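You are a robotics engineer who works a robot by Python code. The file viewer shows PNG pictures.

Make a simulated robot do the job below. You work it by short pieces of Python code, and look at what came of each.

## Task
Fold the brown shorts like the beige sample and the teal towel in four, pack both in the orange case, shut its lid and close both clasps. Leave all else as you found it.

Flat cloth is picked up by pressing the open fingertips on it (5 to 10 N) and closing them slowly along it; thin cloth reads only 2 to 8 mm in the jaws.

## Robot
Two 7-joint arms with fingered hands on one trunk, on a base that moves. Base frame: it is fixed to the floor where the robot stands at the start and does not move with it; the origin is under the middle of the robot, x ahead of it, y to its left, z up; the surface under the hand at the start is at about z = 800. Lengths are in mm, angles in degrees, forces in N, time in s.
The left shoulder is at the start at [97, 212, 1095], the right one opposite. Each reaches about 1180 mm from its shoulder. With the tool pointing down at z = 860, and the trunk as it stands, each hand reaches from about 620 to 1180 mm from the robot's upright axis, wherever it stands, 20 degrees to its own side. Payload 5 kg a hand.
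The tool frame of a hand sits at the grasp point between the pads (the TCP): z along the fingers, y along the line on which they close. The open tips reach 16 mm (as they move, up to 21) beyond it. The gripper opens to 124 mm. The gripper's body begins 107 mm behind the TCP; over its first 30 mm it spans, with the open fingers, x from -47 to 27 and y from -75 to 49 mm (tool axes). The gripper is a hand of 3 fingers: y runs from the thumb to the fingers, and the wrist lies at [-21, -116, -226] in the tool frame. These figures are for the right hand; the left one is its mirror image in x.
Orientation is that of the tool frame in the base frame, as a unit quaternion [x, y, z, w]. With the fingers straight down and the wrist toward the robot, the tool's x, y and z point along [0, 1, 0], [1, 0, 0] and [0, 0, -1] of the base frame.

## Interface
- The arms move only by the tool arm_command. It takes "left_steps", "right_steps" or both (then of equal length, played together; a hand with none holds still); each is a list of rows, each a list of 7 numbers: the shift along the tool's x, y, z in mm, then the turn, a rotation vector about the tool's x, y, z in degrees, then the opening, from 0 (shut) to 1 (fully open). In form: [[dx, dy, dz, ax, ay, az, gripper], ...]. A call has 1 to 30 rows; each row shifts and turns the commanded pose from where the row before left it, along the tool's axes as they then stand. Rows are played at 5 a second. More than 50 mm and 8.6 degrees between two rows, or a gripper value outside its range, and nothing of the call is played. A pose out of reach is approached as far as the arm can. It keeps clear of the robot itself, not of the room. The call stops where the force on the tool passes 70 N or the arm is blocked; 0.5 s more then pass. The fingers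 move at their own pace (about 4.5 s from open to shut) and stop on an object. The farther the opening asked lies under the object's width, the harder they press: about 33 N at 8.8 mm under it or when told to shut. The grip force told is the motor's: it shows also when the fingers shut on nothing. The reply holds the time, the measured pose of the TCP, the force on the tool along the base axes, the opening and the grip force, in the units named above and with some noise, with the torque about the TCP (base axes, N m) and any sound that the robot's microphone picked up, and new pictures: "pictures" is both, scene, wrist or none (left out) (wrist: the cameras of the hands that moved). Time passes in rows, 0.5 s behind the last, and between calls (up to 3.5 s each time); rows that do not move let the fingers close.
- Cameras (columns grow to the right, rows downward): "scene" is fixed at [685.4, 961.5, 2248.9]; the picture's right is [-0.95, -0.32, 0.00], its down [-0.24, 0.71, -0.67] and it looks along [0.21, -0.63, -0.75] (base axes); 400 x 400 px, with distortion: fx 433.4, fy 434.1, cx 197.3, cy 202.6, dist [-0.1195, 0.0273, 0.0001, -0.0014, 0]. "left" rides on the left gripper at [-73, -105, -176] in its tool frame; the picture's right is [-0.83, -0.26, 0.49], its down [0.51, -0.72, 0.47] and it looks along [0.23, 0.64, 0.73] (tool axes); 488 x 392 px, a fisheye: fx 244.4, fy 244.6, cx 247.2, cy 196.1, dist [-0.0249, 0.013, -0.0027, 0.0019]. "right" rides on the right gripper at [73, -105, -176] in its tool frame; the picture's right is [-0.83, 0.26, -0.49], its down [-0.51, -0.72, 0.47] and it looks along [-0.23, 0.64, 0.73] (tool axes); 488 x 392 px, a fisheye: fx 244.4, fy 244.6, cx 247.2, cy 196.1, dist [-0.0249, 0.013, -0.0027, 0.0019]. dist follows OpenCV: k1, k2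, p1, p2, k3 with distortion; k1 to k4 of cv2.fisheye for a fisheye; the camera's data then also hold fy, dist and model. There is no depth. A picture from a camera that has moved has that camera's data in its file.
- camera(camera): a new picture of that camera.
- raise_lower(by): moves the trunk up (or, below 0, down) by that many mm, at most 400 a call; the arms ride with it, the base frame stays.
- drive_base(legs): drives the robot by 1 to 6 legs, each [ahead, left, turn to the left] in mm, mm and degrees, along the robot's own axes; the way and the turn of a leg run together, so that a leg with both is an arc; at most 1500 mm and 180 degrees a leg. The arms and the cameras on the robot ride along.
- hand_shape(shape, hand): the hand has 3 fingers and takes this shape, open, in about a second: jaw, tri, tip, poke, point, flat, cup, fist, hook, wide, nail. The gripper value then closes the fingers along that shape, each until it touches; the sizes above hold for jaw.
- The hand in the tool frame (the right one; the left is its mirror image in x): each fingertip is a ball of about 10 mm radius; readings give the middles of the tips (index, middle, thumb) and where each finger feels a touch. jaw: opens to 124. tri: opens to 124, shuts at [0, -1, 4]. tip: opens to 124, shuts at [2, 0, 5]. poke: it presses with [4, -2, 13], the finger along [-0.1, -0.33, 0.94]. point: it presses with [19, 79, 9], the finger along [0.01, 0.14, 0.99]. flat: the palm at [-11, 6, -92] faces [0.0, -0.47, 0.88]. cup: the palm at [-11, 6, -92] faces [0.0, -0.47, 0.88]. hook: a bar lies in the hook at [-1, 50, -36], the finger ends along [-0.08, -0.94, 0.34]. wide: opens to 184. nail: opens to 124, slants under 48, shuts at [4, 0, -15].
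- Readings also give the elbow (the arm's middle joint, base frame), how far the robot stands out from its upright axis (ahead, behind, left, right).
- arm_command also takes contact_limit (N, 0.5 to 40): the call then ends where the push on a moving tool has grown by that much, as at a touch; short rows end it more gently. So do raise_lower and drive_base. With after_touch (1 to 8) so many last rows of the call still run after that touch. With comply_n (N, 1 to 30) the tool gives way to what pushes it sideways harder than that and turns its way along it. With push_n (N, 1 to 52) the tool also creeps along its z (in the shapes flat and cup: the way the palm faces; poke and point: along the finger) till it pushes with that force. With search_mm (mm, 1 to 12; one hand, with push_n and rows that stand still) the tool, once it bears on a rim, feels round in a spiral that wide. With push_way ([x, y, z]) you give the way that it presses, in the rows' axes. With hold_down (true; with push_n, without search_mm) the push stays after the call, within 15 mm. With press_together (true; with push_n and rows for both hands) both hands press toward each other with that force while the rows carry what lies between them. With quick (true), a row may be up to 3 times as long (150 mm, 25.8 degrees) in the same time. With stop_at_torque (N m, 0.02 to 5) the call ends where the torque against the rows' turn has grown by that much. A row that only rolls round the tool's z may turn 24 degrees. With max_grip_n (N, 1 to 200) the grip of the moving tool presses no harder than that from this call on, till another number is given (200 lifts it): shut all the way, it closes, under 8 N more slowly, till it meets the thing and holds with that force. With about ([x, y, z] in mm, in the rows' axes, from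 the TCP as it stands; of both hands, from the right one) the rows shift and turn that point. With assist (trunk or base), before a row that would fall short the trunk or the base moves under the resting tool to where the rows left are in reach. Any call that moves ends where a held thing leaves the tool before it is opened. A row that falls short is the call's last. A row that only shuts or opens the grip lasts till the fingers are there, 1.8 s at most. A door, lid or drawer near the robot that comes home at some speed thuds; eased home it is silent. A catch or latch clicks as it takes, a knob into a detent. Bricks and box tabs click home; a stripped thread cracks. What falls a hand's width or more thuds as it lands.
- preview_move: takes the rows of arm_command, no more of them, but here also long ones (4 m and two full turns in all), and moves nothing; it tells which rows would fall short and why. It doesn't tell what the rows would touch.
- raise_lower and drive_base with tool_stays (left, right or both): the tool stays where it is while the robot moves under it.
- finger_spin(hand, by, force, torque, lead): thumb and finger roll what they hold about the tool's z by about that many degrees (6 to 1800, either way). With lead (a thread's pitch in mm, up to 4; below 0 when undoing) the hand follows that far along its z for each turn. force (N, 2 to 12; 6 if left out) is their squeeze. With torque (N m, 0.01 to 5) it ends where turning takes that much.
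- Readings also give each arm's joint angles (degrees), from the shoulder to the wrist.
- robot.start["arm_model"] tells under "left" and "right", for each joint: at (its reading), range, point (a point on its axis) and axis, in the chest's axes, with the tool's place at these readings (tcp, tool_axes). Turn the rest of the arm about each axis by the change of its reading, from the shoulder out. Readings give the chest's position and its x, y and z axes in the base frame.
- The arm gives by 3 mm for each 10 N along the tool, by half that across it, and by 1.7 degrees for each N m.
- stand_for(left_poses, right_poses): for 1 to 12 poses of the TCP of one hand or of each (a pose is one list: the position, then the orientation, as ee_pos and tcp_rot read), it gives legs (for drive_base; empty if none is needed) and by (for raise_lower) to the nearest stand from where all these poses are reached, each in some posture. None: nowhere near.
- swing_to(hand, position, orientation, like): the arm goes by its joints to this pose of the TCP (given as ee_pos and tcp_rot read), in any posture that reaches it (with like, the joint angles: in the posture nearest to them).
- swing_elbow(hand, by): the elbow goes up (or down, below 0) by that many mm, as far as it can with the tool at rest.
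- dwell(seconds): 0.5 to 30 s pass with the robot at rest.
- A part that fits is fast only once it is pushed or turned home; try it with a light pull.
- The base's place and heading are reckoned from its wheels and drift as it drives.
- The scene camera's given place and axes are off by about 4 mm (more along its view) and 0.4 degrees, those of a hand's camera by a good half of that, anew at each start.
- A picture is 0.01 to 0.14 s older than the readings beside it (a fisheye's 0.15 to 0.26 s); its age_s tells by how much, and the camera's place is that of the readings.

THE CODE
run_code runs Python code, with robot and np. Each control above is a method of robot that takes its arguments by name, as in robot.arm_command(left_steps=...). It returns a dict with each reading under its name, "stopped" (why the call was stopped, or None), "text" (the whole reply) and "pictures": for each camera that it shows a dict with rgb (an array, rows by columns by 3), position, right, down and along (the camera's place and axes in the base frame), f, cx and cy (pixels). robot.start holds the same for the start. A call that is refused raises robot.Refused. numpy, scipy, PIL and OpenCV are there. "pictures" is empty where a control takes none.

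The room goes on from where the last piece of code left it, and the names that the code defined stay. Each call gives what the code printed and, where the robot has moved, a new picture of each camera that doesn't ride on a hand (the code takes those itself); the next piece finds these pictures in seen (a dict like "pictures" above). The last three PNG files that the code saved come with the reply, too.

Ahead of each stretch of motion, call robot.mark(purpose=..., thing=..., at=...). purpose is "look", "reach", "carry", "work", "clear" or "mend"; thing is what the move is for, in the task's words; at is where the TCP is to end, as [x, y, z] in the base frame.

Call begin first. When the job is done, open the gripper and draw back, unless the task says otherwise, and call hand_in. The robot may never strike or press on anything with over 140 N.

Request:
begin()

```text
The code runs in /workdir/runs/start0.
time_s: 0.0
left_ee_pos: [550.7, 414.8, 1400.8]
left_tcp_rot: [0.705, 0.709, 0.001, 0.001]
left_contact_force: [0.0, 0.0, 0.0]
left_wrist_torque: [0.0, 0.0, 0.0]
left_opening: 123.5
left_grasp_force: 0.1
left_shape: jaw
left_fingertips: [[-8.7, 70.5, 3.2], [16.3, 71.4, 5.0], [-0.4, -71.8, 1.8]]
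left_joint angles: [40.3, 123.7, 37.9, 96.4, 117.6, -87.3, 25.8]
left_elbow: [103.0, 598.0, 1380.1]
right_ee_pos: [787.3, -170.0, 1411.1]
right_tcp_rot: [0.705, 0.709, -0.004, 0.0]
right_contact_force: [0.0, 0.0, 0.0]
right_wrist_torque: [0.0, 0.0, 0.0]
right_opening: 123.8
right_grasp_force: 0.0
right_shape: jaw
right_fingertips: [[9.4, 71.0, 4.6], [-15.7, 72.4, 5.2], [-0.4, -72.2, 1.8]]
right_joint angles: [159.0, 31.1, -71.9, 71.0, 81.6, -104.5, 38.0]
right_elbow: [448.1, -428.9, 1339.2]
trunk travel left (down, up): [-284.0, 280.0]
robot x, y, heading: [-2.4, 0.1, 0.1]
stands out: [880.0, 300.0, 690.0, 520.0]
chest position: [81.1, -0.1, 1106.7]
chest axes: [[0.8118, 0.0, -0.584], [0.0, 1.0, 0.0], [0.584, 0.0, 0.8118]]
at 0 s; pictures: scene
```

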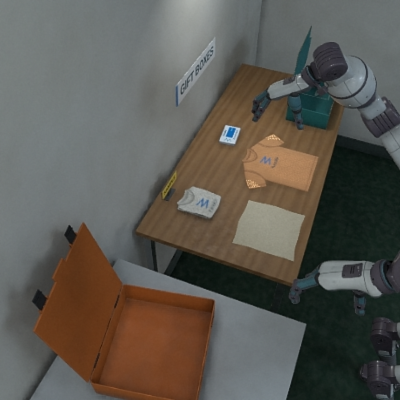

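```python
from PIL import Image
import cv2, json
print(robot.start.keys())
print({k:v for k,v in robot.start.items() if k not in ('pictures','text')})
def save(p,name,scale=2):
    im=Image.fromarray(p['rgb']); im=im.resize((im.width*scale,im.height*scale),Image.LANCZOS); im.save(name)
P={}
for c in ['scene','left','right']:
    r=robot.camera(camera=c)
    P[c]=r['pictures'][c]
    print({k:v for k,v in P[c].items() if k!='rgb'})
save(P['scene'],'scene.png',3); save(P['left'],'left.png'); save(P['right'],'right.png')
```

```text
dict_keys(['stopped', 'text', 'time_s', 'left_ee_pos', 'left_tcp_rot', 'left_contact_force', 'left_wrist_torque', 'left_opening', 'left_grasp_force', 'left_shape', 'left_fingertips', 'left_joint angles', 'left_elbow', 'right_ee_pos', 'right_tcp_rot', 'right_contact_force', 'right_wrist_torque', 'right_opening', 'right_grasp_force', 'right_shape', 'right_fingertips', 'right_joint angles', 'right_elbow', 'trunk travel left (down, up)', 'robot x, y, heading', 'stands out', 'chest position', 'chest axes', 'pictures', 'arm_model'])
{'stopped': None, 'time_s': 0.0, 'left_ee_pos': [550.7, 414.8, 1400.8], 'left_tcp_rot': [0.705, 0.709, 0.001, 0.001], 'left_contact_force': [0.0, 0.0, 0.0], 'left_wrist_torque': [0.0, 0.0, 0.0], 'left_opening': 123.5, 'left_grasp_force': 0.1, 'left_shape': 'jaw', 'left_fingertips': [[-8.7, 70.5, 3.2], [16.3, 71.4, 5.0], [-0.4, -71.8, 1.8]], 'left_joint angles': [40.3, 123.7, 37.9, 96.4, 117.6, -87.3, 25.8], 'left_elbow': [103.0, 598.0, 1380.1], 'right_ee_pos': [787.3, -170.0, 1411.1], 'right_tcp_rot': [0.705, 0.709, -0.004, 0.0], 'right_contact_force': [0.0, 0.0, 0.0], 'right_wrist_torque': [0.0, 0.0, 0.0], 'right_opening': 123.8, 'right_grasp_force': 0.0, 'right_shape': 'jaw', 'right_fingertips': [[9.4, 71.0, 4.6], [-15.7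, 72.4, 5.2], [-0.4, -72.2, 1.8]], 'right_joint angles': [159.0, 31.1, -71.9, 71.0, 81.6, -104.5, 38.0], 'right_elbow': [448.1, -428.9, 1339.2], 'trunk travel left (down, up)': [-284.0, 280.0], 'robot x, y, heading': [-2.4, 0.1, 0.1], 'stands out': [880.0, 300.0, 690.0, 520.0], 'chest position': [81.1, -0.1, 1106.7], 'chest axes': [[0.8118, 0.0, -0.584], [0.0, 1.0, 0.0], [0.584, 0.0, 0.8118]], 'arm_model': {'left': {'at': [40.26, 123.69, 37.88, 96.39, 117.58, -87.33, 25.78], 'range': [[-66.0, 170.0], [-23.0, 147.0], [-147.0, 147.0], [2.0, 144.0], [-164.0, 164.0], [-115.0, 115.0], [-172.0, 172.0]], 'point': [[20.0, 127.9, 0.0], [20.0, 211.7, 0.0], [-31.5, 331.1, 60.7], [-141.8, 597.5, 234.8], [-109.6, 564.9, 373.3], [-16.5, 435.5, 627.7], [36.1, 435.6, 611.5]], 'axis': [[0.0, -1.0, 0.0], [0.7631, 0.0, 0.6463], [0.3585, -0.832, -0.4233], [0.893, 0.4378, -0.1042], [-0.3103, 0.4311, -0.8473], [-0.1244, -0.902, -0.4134], [-0.9559, -0.0027, 0.2937]], 'slides': [False, False, False, False, False, False, False], 'tcp': [209.7, 414.7, 513.0], 'tool_axes': [[-0.0037, 1.0, -0.0025], [0.8098, 0.0045, 0.5866], [0.5866, 0.0001, -0.8098]]}, 'right': {'at': [159.02, 31.06, -71.9, 71.01, 81.61, -104.48, 37.99], 'range': [[-66.0, 170.0], [-23.0, 147.0], [-147.0, 147.0], [2.0, 144.0], [-164.0, 164.0], [-115.0, 115.0], [-172.0, 172.0]], 'point': [[20.0, -128.0, 0.0], [20.0, -211.7, 0.0], [64.0, -285.8, 114.8], [162.6, -429.3, 403.1], [173.1, -371.3, 536.4], [170.6, -190.5, 776.2], [223.0, -190.7, 759.6]], 'axis': [[0.0, -1.0, 0.0], [0.9337, 0.0, -0.358], [0.3067, -0.516, 0.7998], [-0.9449, -0.2662, 0.1906], [-0.0085, 0.602, 0.7985], [0.1858, -0.7836, 0.5928], [0.9535, -0.002, -0.3015]], 'slides': [False, False, False, False, False, False, False], 'tcp': [395.7, -170.0, 659.5], 'tool_axes':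 [[-0.0003, 1.0, -0.0074], [0.8146, 0.0045, 0.58], [0.58, -0.0059, -0.8146]]}}}
{'position': array([ 685.4,  961.5, 2248.9]), 'right': array([-0.9472, -0.3207,  0.    ]), 'down': array([-0.2393,  0.7067, -0.6659]), 'along': array([ 0.2135, -0.6307, -0.7461]), 'f': 433.4, 'cx': 197.3, 'cy': 202.6, 'fy': 434.1, 'dist': array([-1.195e-01,  2.730e-02,  1.000e-04, -1.400e-03,  0.000e+00]), 'model': 'radial', 'age_s': 0.063}
{'position': array([ 446.3,  341.3, 1577.2]), 'right': array([-0.2561, -0.8319, -0.4923]), 'down': array([-0.7222,  0.5031, -0.4745]), 'along': array([ 0.6424,  0.2341, -0.7297]), 'f': 244.4, 'cx': 247.2, 'cy': 196.1, 'fy': 244.6, 'dist': array([-0.0249,  0.013 , -0.0027,  0.0019]), 'model': 'fisheye', 'age_s': 0.212}
{'position': array([ 683.5,  -96.4, 1587.8]), 'right': array([ 0.268 , -0.8253,  0.4969]), 'down': array([-0.7215, -0.5138, -0.4643]), 'along': array([ 0.6385, -0.2341, -0.7332]), 'f': 244.4, 'cx': 247.2, 'cy': 196.1, 'fy': 244.6, 'dist': array([-0.0249,  0.013 , -0.0027,  0.0019]), 'model': 'fisheye', 'age_s': 0.189}
at 0 s; pictures: scene.png, left.png, right.png
```

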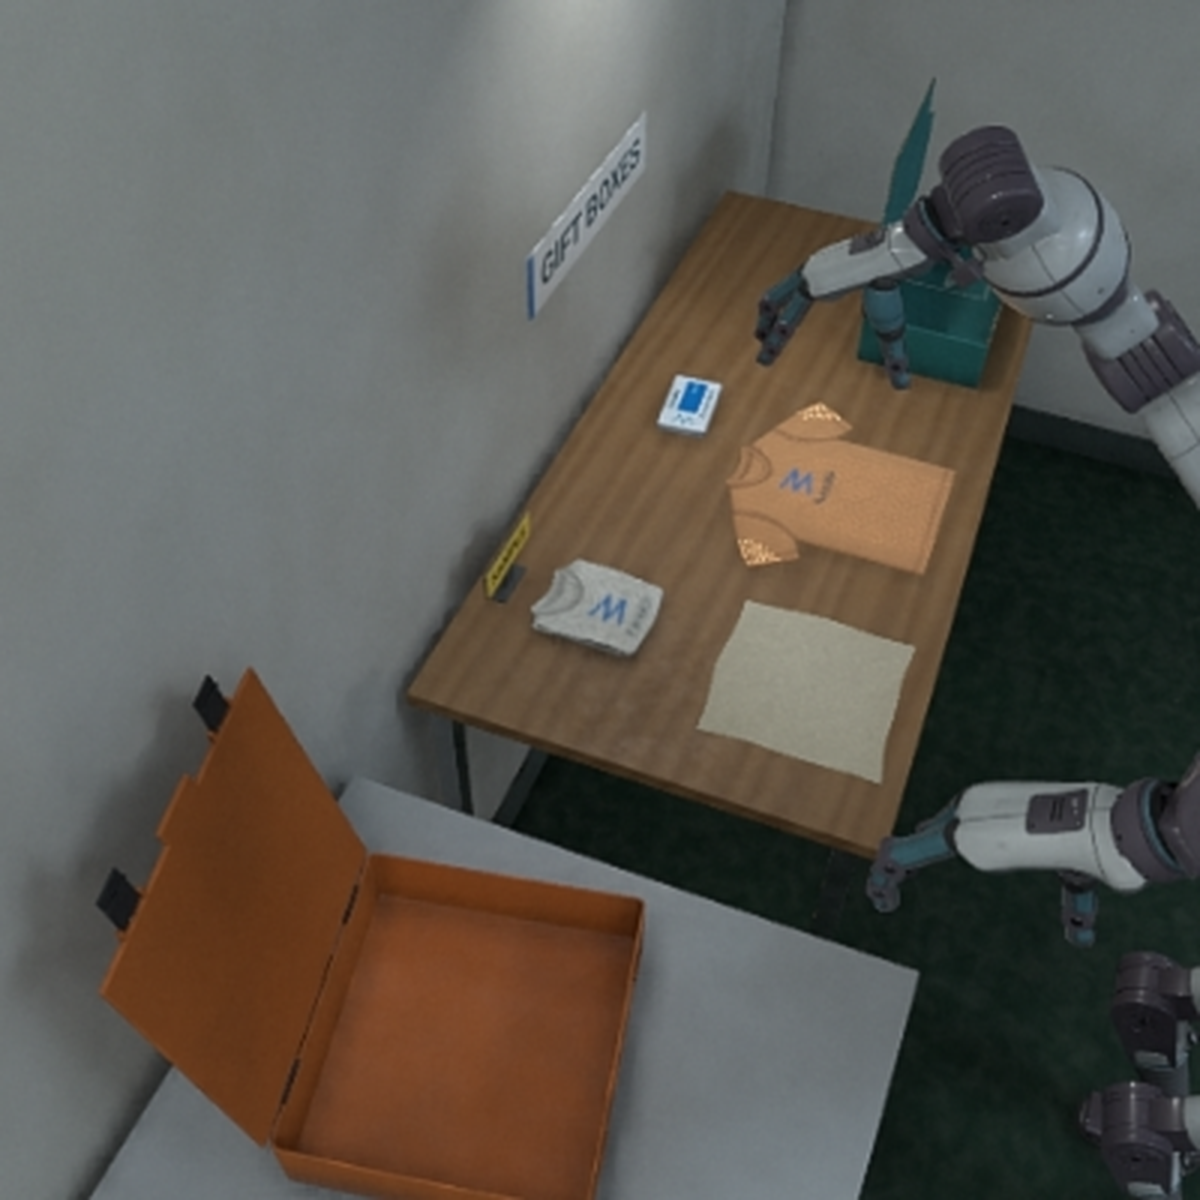

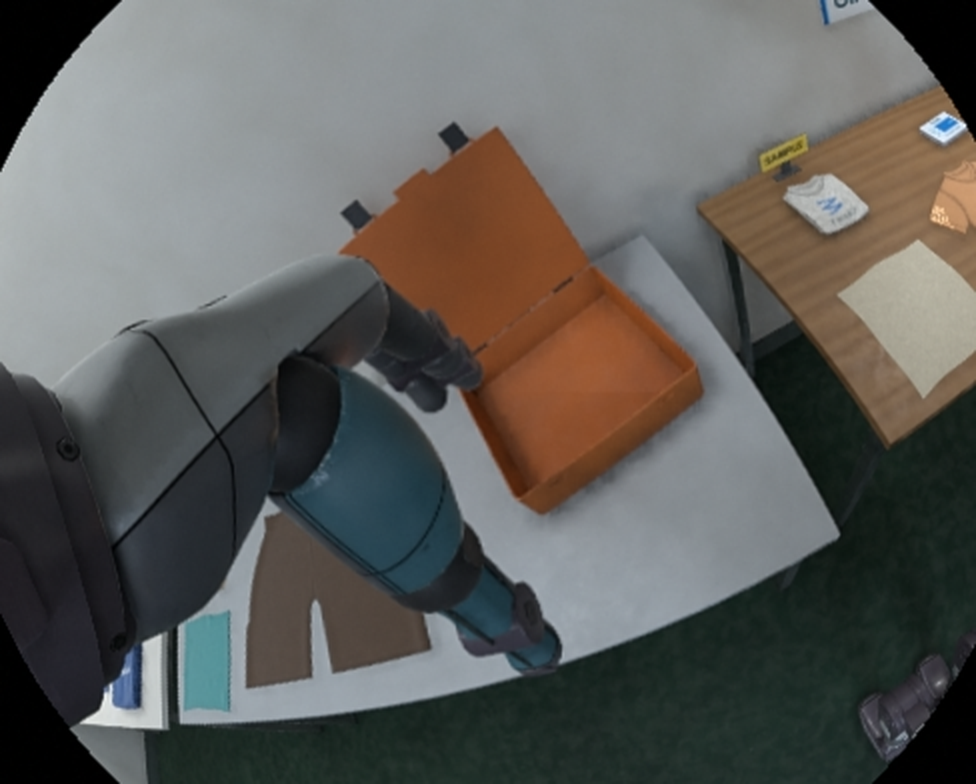

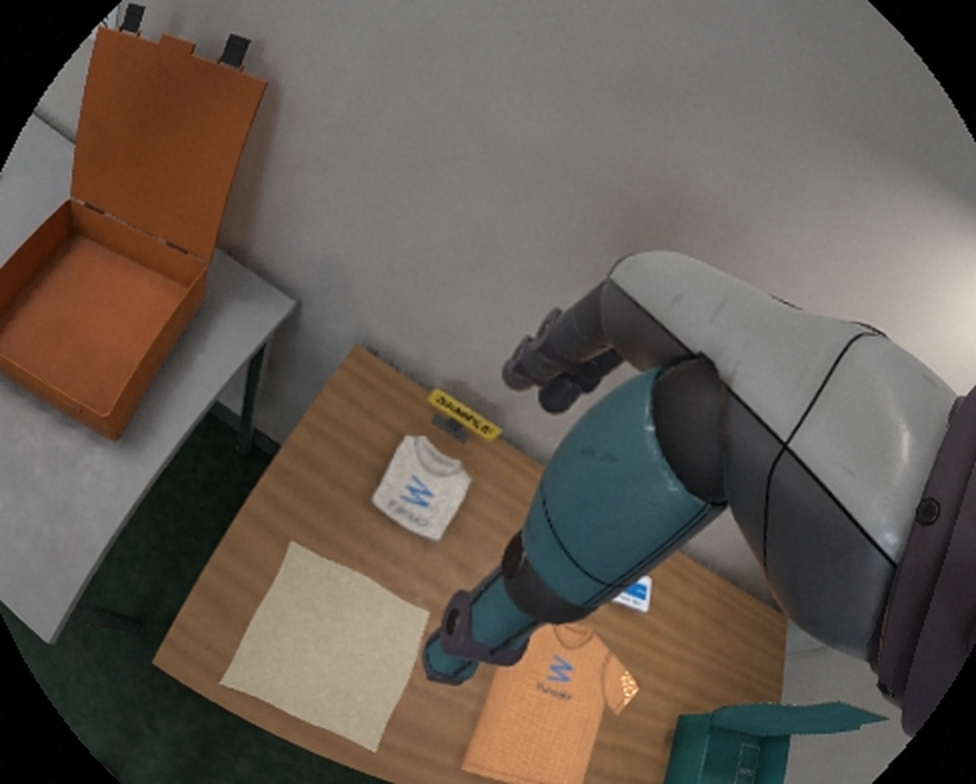

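```python
from scipy.spatial.transform import Rotation as R
def Kmat(p): return np.array([[p['f'],0,p['cx']],[0,p.get('fy',p['f']),p['cy']],[0,0,1.]])
def Rc(p): return np.array([p['right'],p['down'],p['along']],float)
def ray(p,uv):
    uv=np.array(uv,float).reshape(-1,1,2)
    if p['model']=='fisheye':
        d=np.array(p['dist'],float)
        xy=(uv[:,0,:]-[p['cx'],p['cy']])/[p['f'],p['fy']]
        rd=np.linalg.norm(xy,axis=1); th=rd.copy()
        for i in range(20):
            f=th*(1+d[0]*th**2+d[1]*th**4+d[2]*th**6+d[3]*th**8)-rd
            df=1+3*d[0]*th**2+5*d[1]*th**4+7*d[2]*th**6+9*d[3]*th**8
            th-=f/df
        v=np.c_[xy/np.maximum(rd,1e-9)[:,None]*np.sin(th)[:,None],np.cos(th)]
    else:
        xy=cv2.undistortPoints(uv,Kmat(p),np.array(p['dist'],float))[:,0,:]
        v=np.c_[xy,np.ones(len(xy))]; v/=np.linalg.norm(v,axis=1)[:,None]
    return v@Rc(p)
def onz(p,uv,z):
    v=ray(p,uv); o=np.array(p['position'],float)
    return o+v*((z-o[2])/v[:,2])[:,None]
def proj(p,X):
    X=np.array(X,float).reshape(-1,3); c=(X-np.array(p['position']))@Rc(p).T
    d=np.array(p['dist'],float)
    if p['model']=='fisheye':
        r=np.linalg.norm(c[:,:2],axis=1); th=np.arctan2(r,c[:,2])
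        rd=th*(1+d[0]*th**2+d[1]*th**4+d[2]*th**6+d[3]*th**8)
        xy=c[:,:2]/np.maximum(r,1e-9)[:,None]*rd[:,None]
    else:
        x=c[:,0]/c[:,2]; y=c[:,1]/c[:,2]; r2=x*x+y*y
        k=1+d[0]*r2+d[1]*r2**2+d[4]*r2**3
        xy=np.c_[x*k+2*d[2]*x*y+d[3]*(r2+2*x*x), y*k+d[2]*(r2+2*y*y)+2*d[3]*x*y]
    return xy*[p['f'],p['fy']]+[p['cx'],p['cy']]
def tri(obs):
    A=np.zeros((3,3));b=np.zeros(3)
    for p,uv in obs:
        v=ray(p,uv)[0];o=np.array(p['position']);M=np.eye(3)-np.outer(v,v);A+=M;b+=M@o
    X=np.linalg.solve(A,b)
    return X.round(1),[round(float(np.linalg.norm(proj(p,X)[0]-uv)),1) for p,uv in obs]
def s(uv,k): return (np.array(uv,float)+0.5)/k-0.5
S,L,Rr=P['scene'],P['left'],P['right']
np.set_printoptions(suppress=True,precision=1,linewidth=160)
print('grey near right corner',tri([(S,s((918,971),3)),(L,s((839,537),2)),(Rr,s((52,643),2))]))
print('grey far right',tri([(S,s((356,778),3)),(L,s((642,235),2)),(Rr,s((299,303),2))]))
print('wood near left',tri([(L,s((889,444),2)),(Rr,s((153,661),2))]))
print('wood far left',tri([(S,s((408,694),3)),(L,s((697,207),2)),(Rr,s((359,345),2))]))
print('case front right top',tri([(S,s((643,900),3)),(L,s((696,364),2)),(Rr,s((107,416),2))]))
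print('case back right top',tri([(S,s((370,853),3)),(L,s((592,265),2)),(Rr,s((209,263),2))]))
print('case back left top',tri([(S,s((273,1146),3)),(Rr,s((71,200),2))]))
print('lid right',tri([(S,s((250,668),3)),(L,s((497,127),2)),(Rr,s((267,82),2))]))
print('lid left',tri([(S,s((102,992),3)),(L,s((341,252),2)),(Rr,s((98,28),2))]))
def topdown(p,z,x0,x1,y0,y1,res=1.0):
    # picture with +x up, +y left
    xs=np.arange(x1,x0,-res); ys=np.arange(y1,y0,-res)
    Y,X=np.meshgrid(ys,xs)
    uv=proj(p,np.c_[X.ravel(),Y.ravel(),np.full(X.size,z)]).astype(np.float32)
    im=cv2.remap(p['rgb'],uv[:,0].reshape(X.shape),uv[:,1].reshape(X.shape),cv2.INTER_CUBIC)
    return im
def grid(im,x0,x1,y0,y1,res,step=100):
    im=np.ascontiguousarray(im.copy()); ov=im.copy()
    for x in np.arange(np.ceil(x0/step)*step,x1,step):
        r=int(round((x1-x)/res)); cv2.line(ov,(0,r),(im.shape[1],r),(255,255,0),1)
    for y in np.arange(np.ceil(y0/step)*step,y1,step):
        c=int(round((y1-y)/res)); cv2.line(ov,(c,0),(c,im.shape[0]),(255,255,0),1)
    im=cv2.addWeighted(ov,0.35,im,0.65,0)
    for x in np.arange(np.ceil(x0/step)*step,x1,step):
        r=int(round((x1-x)/res)); cv2.putText(im,str(int(x)),(2,r-2),0,0.4,(255,0,0),1)
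    for y in np.arange(np.ceil(y0/step)*step,y1,step):
        c=int(round((y1-y)/res)); cv2.putText(im,str(int(y)),(c+2,12),0,0.4,(255,0,0),1)
    return im
def td(p,z,x0,x1,y0,y1,res,name,step=100):
    Image.fromarray(grid(topdown(p,z,x0,x1,y0,y1,res),x0,x1,y0,y1,res,step)).save(name)
td(L,800,-200,1500,-400,2400,2,'td.png',200)
```

```text
grey near right corner (array([526.9, 153. , 782.3]), [2.6, 1.0, 3.4])
grey far right (array([1311.4,  116. ,  790.1]), [1.3, 2.1, 1.7])
wood near left (array([596.9,  -2.3, 808.1]), [1.9, 2.2])
wood far left (array([1303.2,  -41. ,  787.4]), [1.1, 1.8, 1.6])
case front right top (array([866.4, 224.8, 894.7]), [1.9, 2.5, 3.6])
case back right top (array([1197.7,  273. ,  896.6]), [1.1, 1.8, 2.2])
case back left top (array([1142.6,  632.7,  889.8]), [2.2, 1.7])
lid right (array([1280.8,  285.4, 1229.8]), [0.9, 1.5, 1.5])
lid left (array([1226.4,  644. , 1229.2]), [2.4, 2.3, 3.3])
at 0 s; pictures: td.png
```

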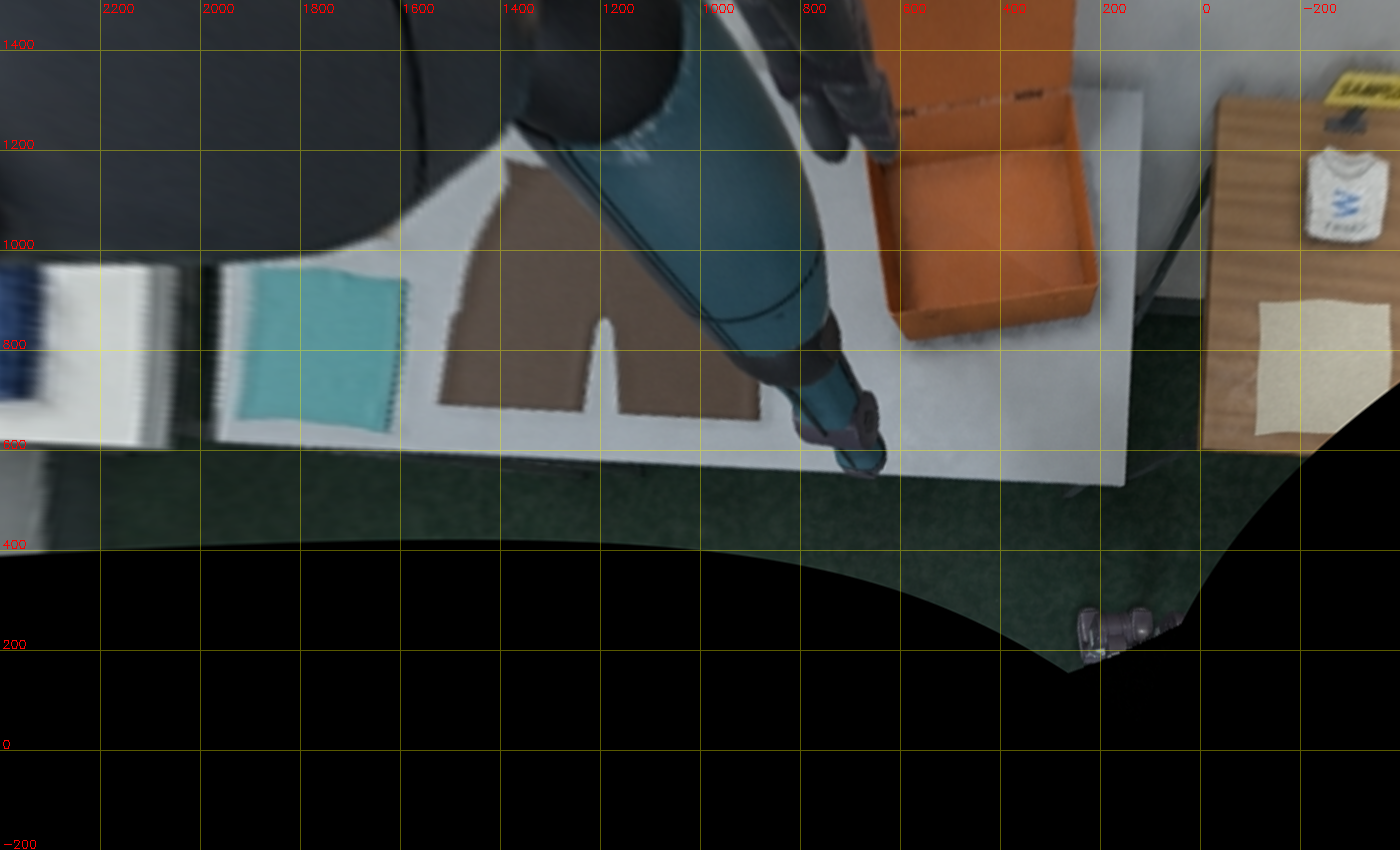

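```python
robot.mark(purpose="reach",thing="brown shorts",at=[787,1030,1411])
r=robot.drive_base(legs=[[0,1200,0]])
print(r['text'])
def snap():
    global P,L,Rr
    for c in ['left','right']:
        P[c]=robot.camera(camera=c)['pictures'][c]
    L,Rr=P['left'],P['right']
    return L,Rr
L0,R0,S0=L,Rr,S
snap(); L1,R1=L,Rr
save(L,'left.png'); save(Rr,'right.png')
td(L,795,400,1500,600,2200,1.25,'td.png',100)
```

```text
time_s: 10.5
left_ee_pos: [570.2, 1605.5, 1400.3]
left_tcp_rot: [0.711, 0.703, 0.001, 0.002]
left_contact_force: [0.3, -0.2, -0.2]
left_wrist_torque: [0.04, 0.03, 0.03]
left_opening: 123.5
left_grasp_force: 0.0
left_shape: jaw
left_fingertips: [[-8.7, 70.5, 3.2], [16.3, 71.4, 5.0], [-0.4, -71.8, 1.8]]
left_joint angles: [40.3, 123.7, 37.9, 96.4, 117.6, -87.3, 25.8]
left_elbow: [126.0, 1794.9, 1379.9]
right_ee_pos: [796.9, 1017.1, 1411.2]
right_tcp_rot: [0.711, 0.703, -0.004, 0.001]
right_contact_force: [-0.3, 0.2, 0.1]
right_wrist_torque: [-0.04, -0.03, -0.01]
right_opening: 123.8
right_grasp_force: 0.0
right_shape: jaw
right_fingertips: [[9.4, 71.0, 4.6], [-15.7, 72.4, 5.2], [-0.4, -72.2, 1.8]]
right_joint angles: [159.0, 31.1, -71.9, 71.0, 81.6, -104.5, 38.0]
right_elbow: [454.0, 761.9, 1339.1]
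trunk travel left (down, up): [-284.0, 280.0]
robot x, y, heading: [13.1, 1198.6, -1.1]
stands out: [880.0, 300.0, 690.0, 520.0]
chest position: [93.3, 1198.7, 1106.7]
chest axes: [[0.8117, -0.0141, -0.584], [0.0168, 0.9999, -0.0007], [0.5839, -0.0092, 0.8118]]
at 10 s; pictures: scene, left.png, right.png, td.png
```

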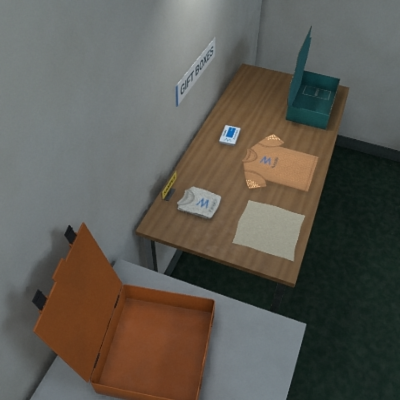

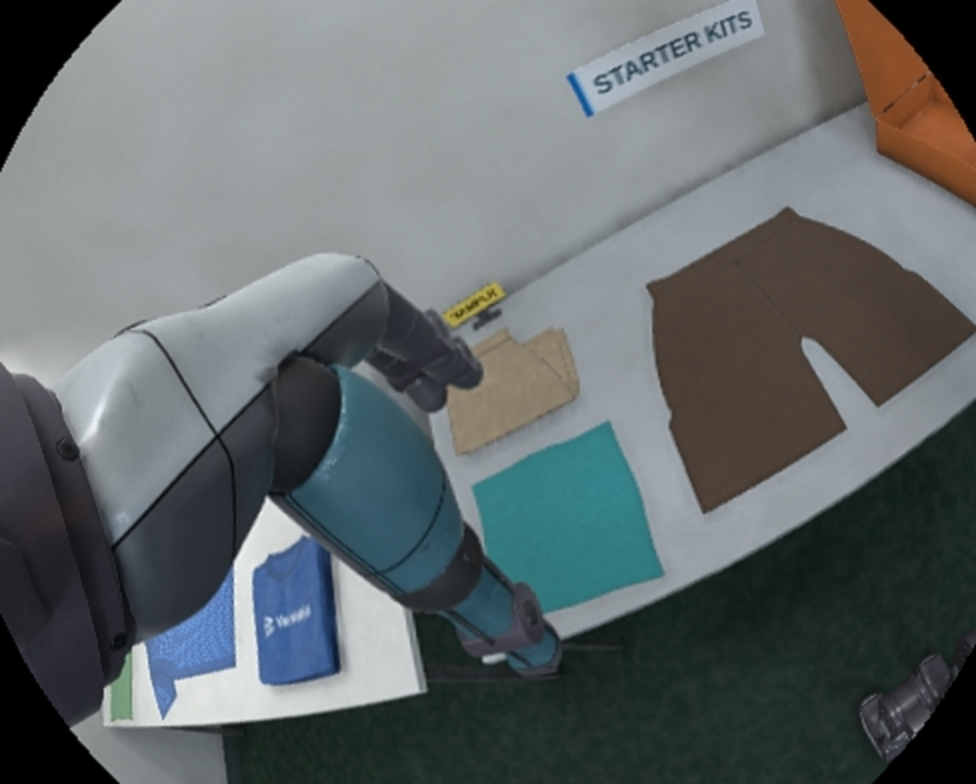

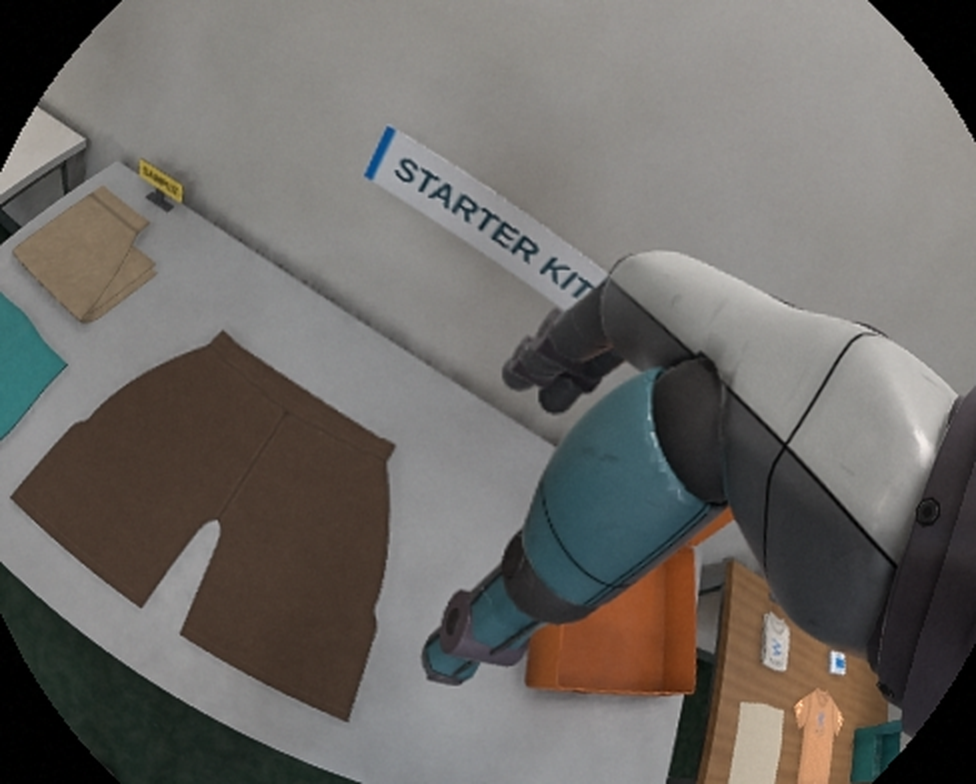

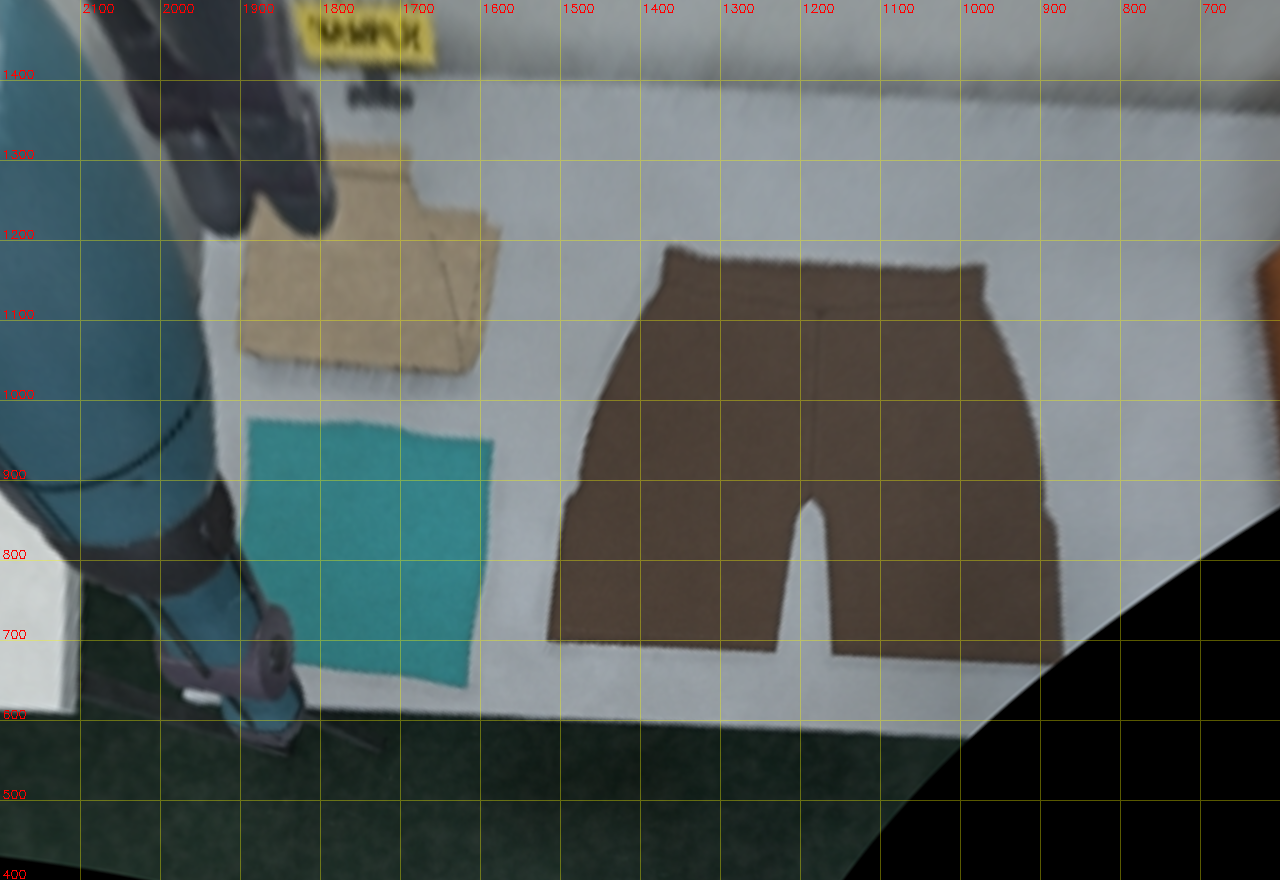

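```python
def avg(c,n=6):
    ps=[robot.camera(camera=c)['pictures'][c] for i in range(n)]
    p=dict(ps[-1]); p['rgb']=np.mean([q['rgb'].astype(float) for q in ps],0).round().astype(np.uint8); return p
L1=avg('left',8);R1=avg('right',8)
def crop(p,u0,v0,u1,v1,k,name):
    im=Image.fromarray(p['rgb'][v0:v1,u0:u1]); im.resize((im.width*k,im.height*k),Image.BICUBIC).save(name)
crop(L1,205,135,305,240,9,'a.png'); crop(R1,0,75,100,175,9,'b.png')
pairs={'waistL':((648,285),(223,330)),'waistR':((788,207),(395,445)),'hemLL':((704,513),(11,497)),'hemLi':((846,428),(142,607)),'hemRi':((878,406),(180,633)),'crotch':((807,337),(215,519)),'towel':((610,421),(67,365))}
for k,(a,b) in pairs.items(): print(k,tri([(L1,s(a,2)),(R1,s(b,2))]))
a=grid(topdown(R1,800,950,1400,1500,2000,0.7),950,1400,1500,2000,0.7,50); b=grid(topdown(L1,800,950,1400,1500,2000,0.7),950,1400,1500,2000,0.7,50)
Image.fromarray(np.hstack([a,b])).save('td.png')
```

```text
waistL (array([1151.6, 1368.8,  826. ]), [1.4, 1.6])
waistR (array([1139.4,  984.3,  814.4]), [1.6, 2.0])
hemLL (array([ 686.7, 1512.5,  817.9]), [1.9, 2.1])
hemLi (array([ 674.7, 1235.7,  812.6]), [2.0, 2.4])
hemRi (array([ 670.5, 1166.5,  818.6]), [1.7, 2.1])
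crotch (array([ 850.4, 1193.2,  828.8]), [0.7, 0.9])
towel (array([ 925.9, 1577.9,  814.9]), [1.9, 2.1])
at 10 s; pictures: a.png, b.png, td.png
```

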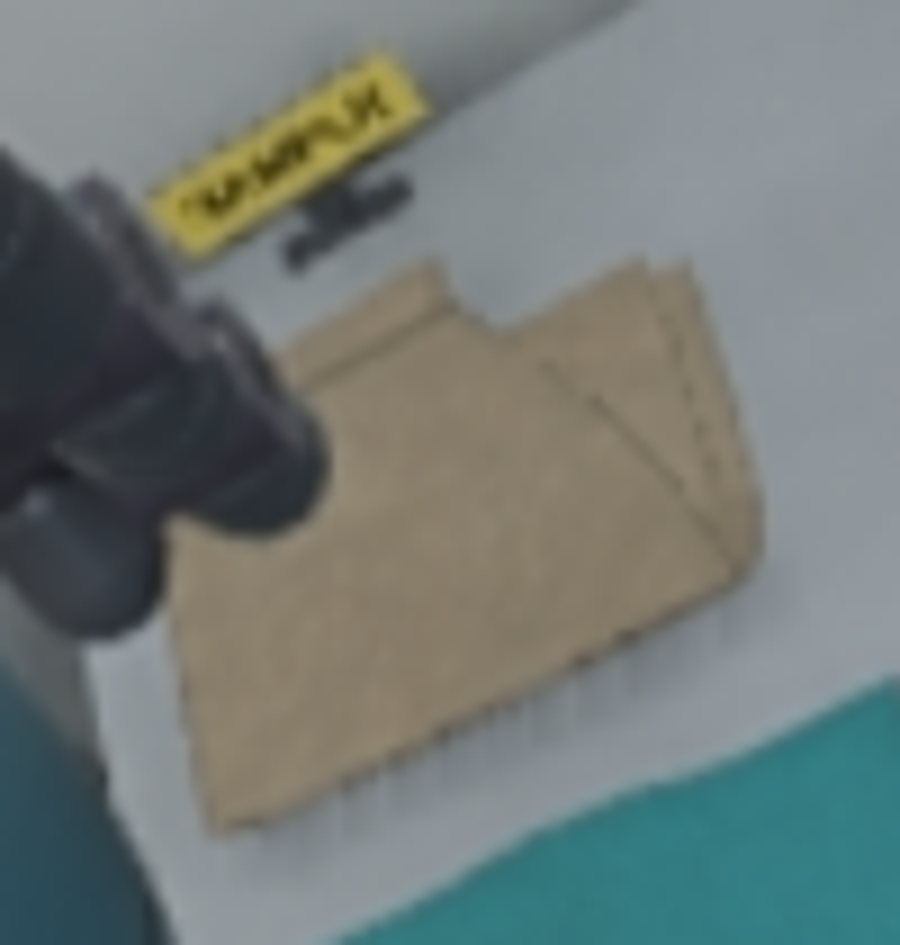

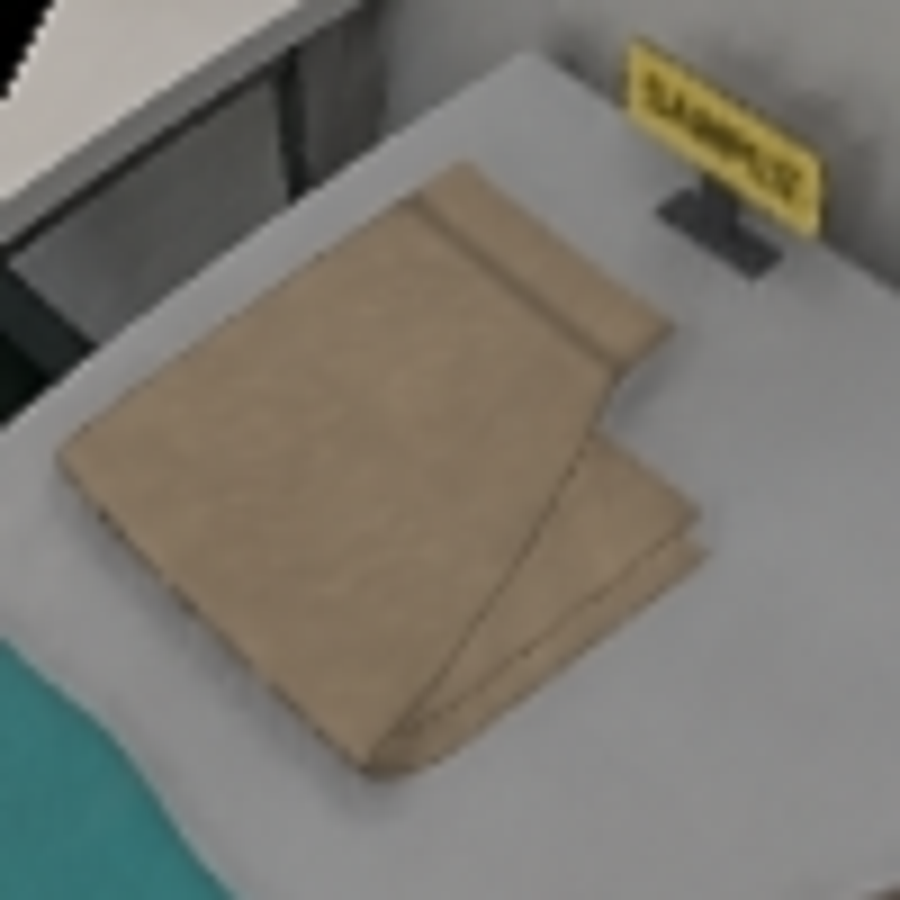

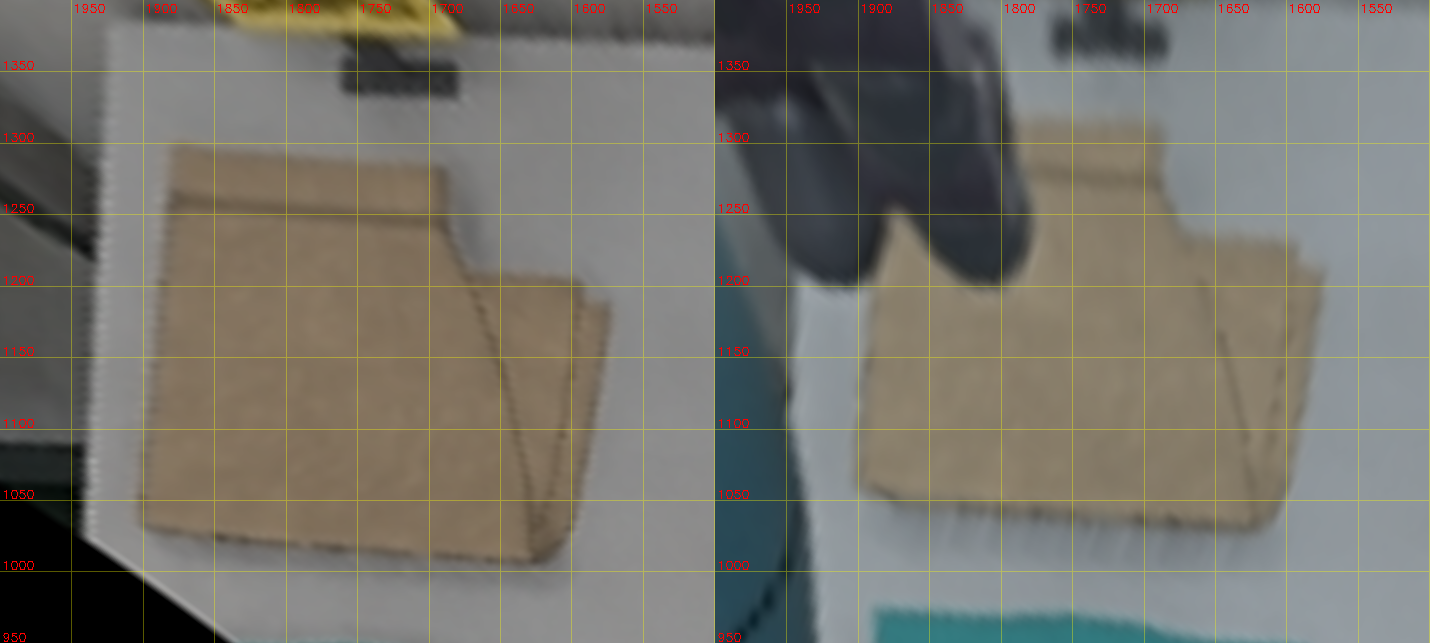

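```python
AM=robot.start['arm_model']
def rot(ax,a):
    ax=np.array(ax,float); ax=ax/np.linalg.norm(ax)
    K=np.array([[0,-ax[2],ax[1]],[ax[2],0,-ax[0]],[-ax[1],ax[0],0]])
    return np.eye(3)+np.sin(a)*K+(1-np.cos(a))*K@K
def fk(h,q):
    m=AM[h]; Rm=np.eye(3); t=np.zeros(3); pts=[];axs=[]
    for i in range(7):
        p=Rm@np.array(m['point'][i])+t; a=Rm@np.array(m['axis'][i]); pts.append(p);axs.append(a)
        Q=rot(a,np.radians(q[i]-m['at'][i])); Rm=Q@Rm; t=Q@(t-p)+p
    return Rm@np.array(m['tcp'])+t, Rm@np.array(m['tool_axes']).T, np.array(pts), np.array(axs)
st=r
C=np.array(st['chest position']); CA=np.array(st['chest axes']).T
for h in ['left','right']:
    p,Rt,pts,axs=fk(h,st[h+'_joint angles']); print(C+CA@p, R.from_matrix(CA@Rt).as_quat().round(3).tolist(), st[h+'_ee_pos']); print((C+pts@CA.T))
    print(Rt.T@(pts[5]-p),Rt.T@(pts[6]-p), np.linalg.norm(np.diff(pts,axis=0),axis=1))
R_DOWN=np.array([[0,1,0],[1,0,0],[0,0,-1.]]).T
def ori(yaw=0,tx=0,ty=0):
    # yaw about base z, then tilts about base x and base y
    return R.from_euler('y',ty,degrees=True).as_matrix()@R.from_euler('x',tx,degrees=True).as_matrix()@R.from_euler('z',yaw,degrees=True).as_matrix()@R_DOWN
def pose7(p,Rm): return list(map(float,p))+R.from_matrix(Rm).as_quat().tolist()
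for name,lp,rp in [('L far',[pose7([1125,990,815],ori()),pose7([1150,1375,830],ori(0,-40))],[pose7([700,890,815],ori()),pose7([725,1495,830],ori(0,-40))]),
                   ('R far',[pose7([700,890,815],ori()),pose7([725,1495,830],ori(0,-40))],[pose7([1125,990,815],ori()),pose7([1150,1375,830],ori(0,-40))])]:
    o=robot.stand_for(left_poses=lp,right_poses=rp); print(name,o['text'])
print(ori(0,-40))
```

```text
[ 569.8 1605.3 1400.9] [0.712, 0.703, 0.001, 0.002] [570.2, 1605.5, 1400.3]
[[ 111.7 1326.3 1094.9]
 [ 113.1 1410.1 1094.9]
 [ 108.7 1529.6 1174.2]
 [ 125.1 1795.9 1379.8]
 [ 231.5 1761.5 1473.5]
 [ 453.3 1628.4 1625.9]
 [ 486.5 1627.9 1582.1]]
[  21.4 -115.8 -225.6] [  21.3  -82.7 -181.6] [ 83.8 143.5 336.8 145.9 300.2  55. ]
[ 796.8 1016.4 1410.9] [0.712, 0.702, -0.004, 0.0] [796.9, 1017.1, 1411.2]
[[ 107.4 1070.4 1095.1]
 [ 106.   986.7 1095.2]
 [ 207.5  910.9 1162.7]
 [ 453.4  763.1 1339.1]
 [ 540.8  819.7 1441.1]
 [ 682.   998.1 1637.1]
 [ 714.8  997.3 1593.1]]
[ -21.3 -115.8 -225.5] [ -21.4  -82.7 -181.6] [ 83.7 143.5 336.8 145.8 300.3  55. ]
L far legs: [[375.0, 75.0, 0.0], [0.0, 0.0, -15.0]]
by: 200.0
R far legs: [[375.0, 0.0, 0.0], [0.0, 0.0, 15.0]]
by: 100.0
[[ 0.   1.   0. ]
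 [ 0.8  0.  -0.6]
 [-0.6  0.  -0.8]]
at 10 s; pictures: scene
```

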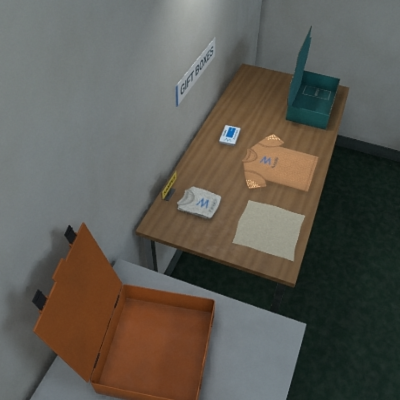

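```python
print(proj(S0,[[97,212,1095],[300,0,100],[300,250,100],[250,0,800]])*3)
print(tri([(S0,s((1140,1000),3)),(L0,s((920,680),2))]),tri([(S0,s((1140,1150),3)),(L0,s((890,720),2))]))
crop(S0,320,230,400,400,7,'a.png'); crop(L1,400,300,488,392,9,'b.png')
from scipy.optimize import least_squares
def chest_for(bx,by,hd,dz=0,C0=np.array([83.5,0,1106.7]),pitch=35.7):
    Z=rot([0,0,1],np.radians(hd)); return np.array([bx,by,dz])+Z@C0, Z@rot([0,1,0],np.radians(pitch))
def ik(h,p,Rm,Cc,CAa,q0,iters=60,elb=None):
    pc=CAa.T@(np.array(p)-Cc); Rcm=CAa.T@Rm
    rg=np.array(AM[h]['range']); lo=rg[:,0]+3; hi=rg[:,1]-3; q=np.array(q0,float)
    for it in range(iters):
        t,Rt,pts,axs=fk(h,q)
        e=np.r_[pc-t,200*R.from_matrix(Rcm@Rt.T).as_rotvec()]
        if np.linalg.norm(e)<0.5: break
        J=np.r_[np.cross(axs,t-pts).T,200*axs.T]
        free=np.ones(7,bool)
        for k in range(3):
            Jf=J*free; dq=np.degrees(Jf.T@np.linalg.solve(Jf@Jf.T+400*np.eye(6),e))
            bad=((q<=lo+1e-6)&(dq<0))|((q>=hi-1e-6)&(dq>0))
            if not bad.any(): break
            free&=~bad
        dq*=min(1,15/max(1e-9,np.abs(dq).max())); q=np.clip(q+dq,lo,hi)
    t,Rt,pts,axs=fk(h,q)
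    e=np.r_[pc-t,200*R.from_matrix(Rcm@Rt.T).as_rotvec()]
    return q,np.linalg.norm(e),Cc+np.r_[pts,[t]]@CAa.T
qL=st['left_joint angles'];qR=st['right_joint angles']
for h,q in [('left',qL),('right',qR)]:
  for p,o in [([700,890,815],ori()),([1125,990,815],ori()),([725,1495,830],ori(0,-40)),([1150,1375,830],ori(0,-40)),([725,1495,830],ori()),([1150,1375,830],ori())]:
    qq,e,pts=ik(h,p,o,C,CA,q); print(h,p,round(e,1),qq,pts[3])
```

```text
[[1399.8  993.3]
 [ 990.7 1108.9]
 [ 967.1 1255.4]
 [1161.   916.2]]
(array([278.1, 153.5, 849.9]), [1.8, 2.0]) (array([133.6, 138. , 415. ]), [1.8, 1.5])
left [700, 890, 815] 265.8 [-63.  144.   94.7 116.9  45.5 -74.3  97.8] [ 521.1 1655.5 1035.8]
left [1125, 990, 815] 361.0 [-54.3 144.   83.   77.3  46.1 -41.8  79.1] [ 525.3 1655.5 1090.5]
left [725, 1495, 830] 0.3 [-12.9 107.7  27.3 113.8 109.3 -13.1  34.3] [ 262.4 1858.6 1176.8]
left [1150, 1375, 830] 65.1 [-63.  144.   90.8  55.3 107.9 -24.7  25.2] [ 520.8 1655.4 1033.3]
left [725, 1495, 830] 0.4 [ -7.5 125.5  25.6 122.2  56.8 -41.6  80.6] [ 342.2 1786.7 1284.3]
left [1150, 1375, 830] 117.2 [-62.1 144.   96.2  60.4  59.1 -45.1  41.1] [ 522.1 1655.5 1043. ]
right [700, 890, 815] 0.2 [115.1  71.1 -85.3 124.1  52.9 -66.1  59.5] [ 284.9  542.7 1063.6]
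right [1125, 990, 815] 0.2 [119.9  15.2 -80.8  31.6  69.3 -53.6  18.9] [ 573.6  888.  1052.7]
right [725, 1495, 830] 7.7 [ 123.2  -20.   -97.1   67.6   46.7 -112.    66.1] [ 546.  1176.5 1071.2]
right [1150, 1375, 830] 142.7 [ 120.9  -20.  -112.6    8.3   54.2  -56.    34.4] [ 544.7 1174.1 1044.5]
right [725, 1495, 830] 0.3 [126.5  -2.2 -95.6  90.2  53.7 -86.3  94.5] [ 583.5 1033.1 1098.3]
right [1150, 1375, 830] 63.8 [122.2 -12.7 -97.3  20.   69.3 -47.8  43. ] [ 566.  1118.8 1062.1]
at 10 s; pictures: a.png, b.png
```

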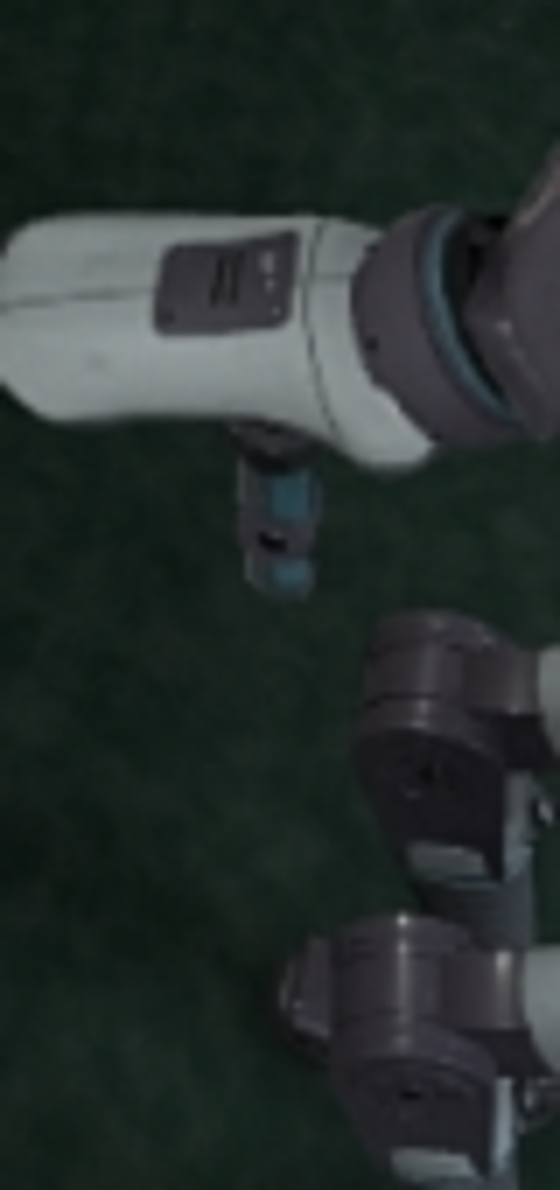

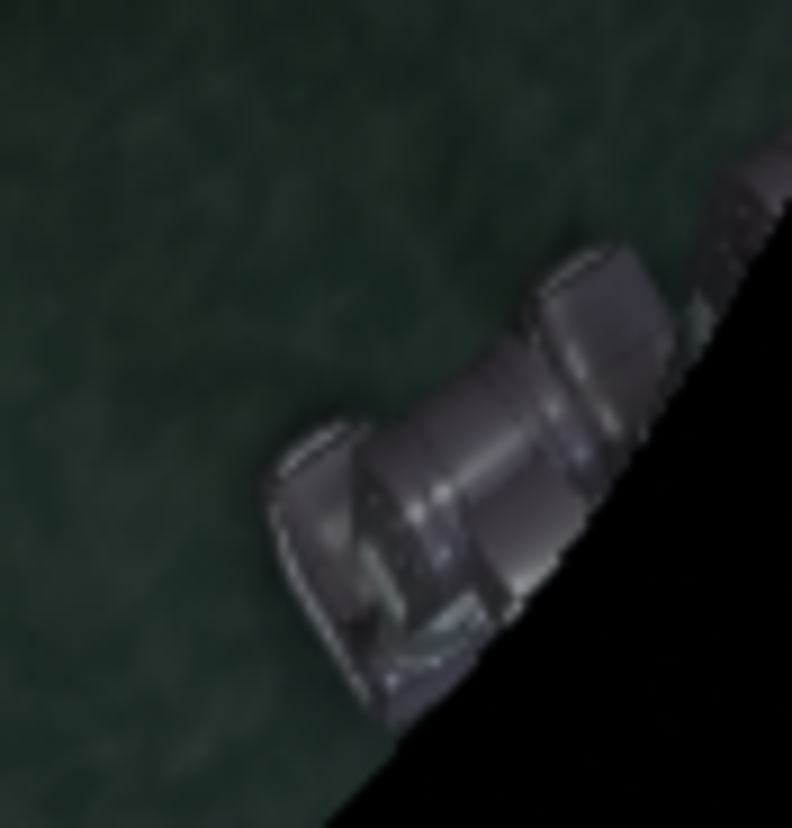

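```python
import time
def segd(a,b,c,d):
    t=np.linspace(0,1,9)[:,None]; A=a+(b-a)*t; B=c+(d-c)*t
    return np.sqrt(((A[:,None]-B[None])**2).sum(-1)).min()
def caps(pts): return [(pts[1],pts[3],65),(pts[3],pts[5],55),(pts[5],pts[7]+(pts[5]-pts[7])*0.15,50)]
def clear2(pl,pr):
    return min(segd(a,b,c,d)-r1-r2 for a,b,r1 in caps(pl) for c,d,r2 in caps(pr))
def cleart(pts,Cc,CAa):
    a=Cc+CAa@np.array([0,0,250]); b=Cc+CAa@np.array([0,0,-350])
    return min(segd(a,b,c,d)-130-r for c,d,r in caps(pts)[1:])
QN={'right':[115,45,-85,90,55,-65,45],'left':[115,45,85,90,55,-65,45]}
print(AM['left']['axis'],AM['right']['axis'])
# mirrored natural posture for the left arm
for sg in [(1,1,1,1,1,1,1),(1,1,-1,1,1,1,1),(1,1,-1,1,-1,1,-1),(1,1,1,1,-1,1,-1)]:
    q=np.array(QN['right'])*sg; print(sg,fk('left',q)[0],fk('right',QN['right'])[0])
```

```text
[[0.0, -1.0, 0.0], [0.7631, 0.0, 0.6463], [0.3585, -0.832, -0.4233], [0.893, 0.4378, -0.1042], [-0.3103, 0.4311, -0.8473], [-0.1244, -0.902, -0.4134], [-0.9559, -0.0027, 0.2937]] [[0.0, -1.0, 0.0], [0.9337, 0.0, -0.358], [0.3067, -0.516, 0.7998], [-0.9449, -0.2662, 0.1906], [-0.0085, 0.602, 0.7985], [0.1858, -0.7836, 0.5928], [0.9535, -0.002, -0.3015]]
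(1, 1, 1, 1, 1, 1, 1) [857.1 229.2 206.5] [ 857.1 -229.3  206.6]
(1, 1, -1, 1, 1, 1, 1) [ -52.2 1030.9  259.5] [ 857.1 -229.3  206.6]
(1, 1, -1, 1, -1, 1, -1) [ 142.7 1060.6 -121.7] [ 857.1 -229.3  206.6]
(1, 1, 1, 1, -1, 1, -1) [657.5 297.4 580.3] [ 857.1 -229.3  206.6]
at 10 s; pictures: none, as the robot has not moved
```

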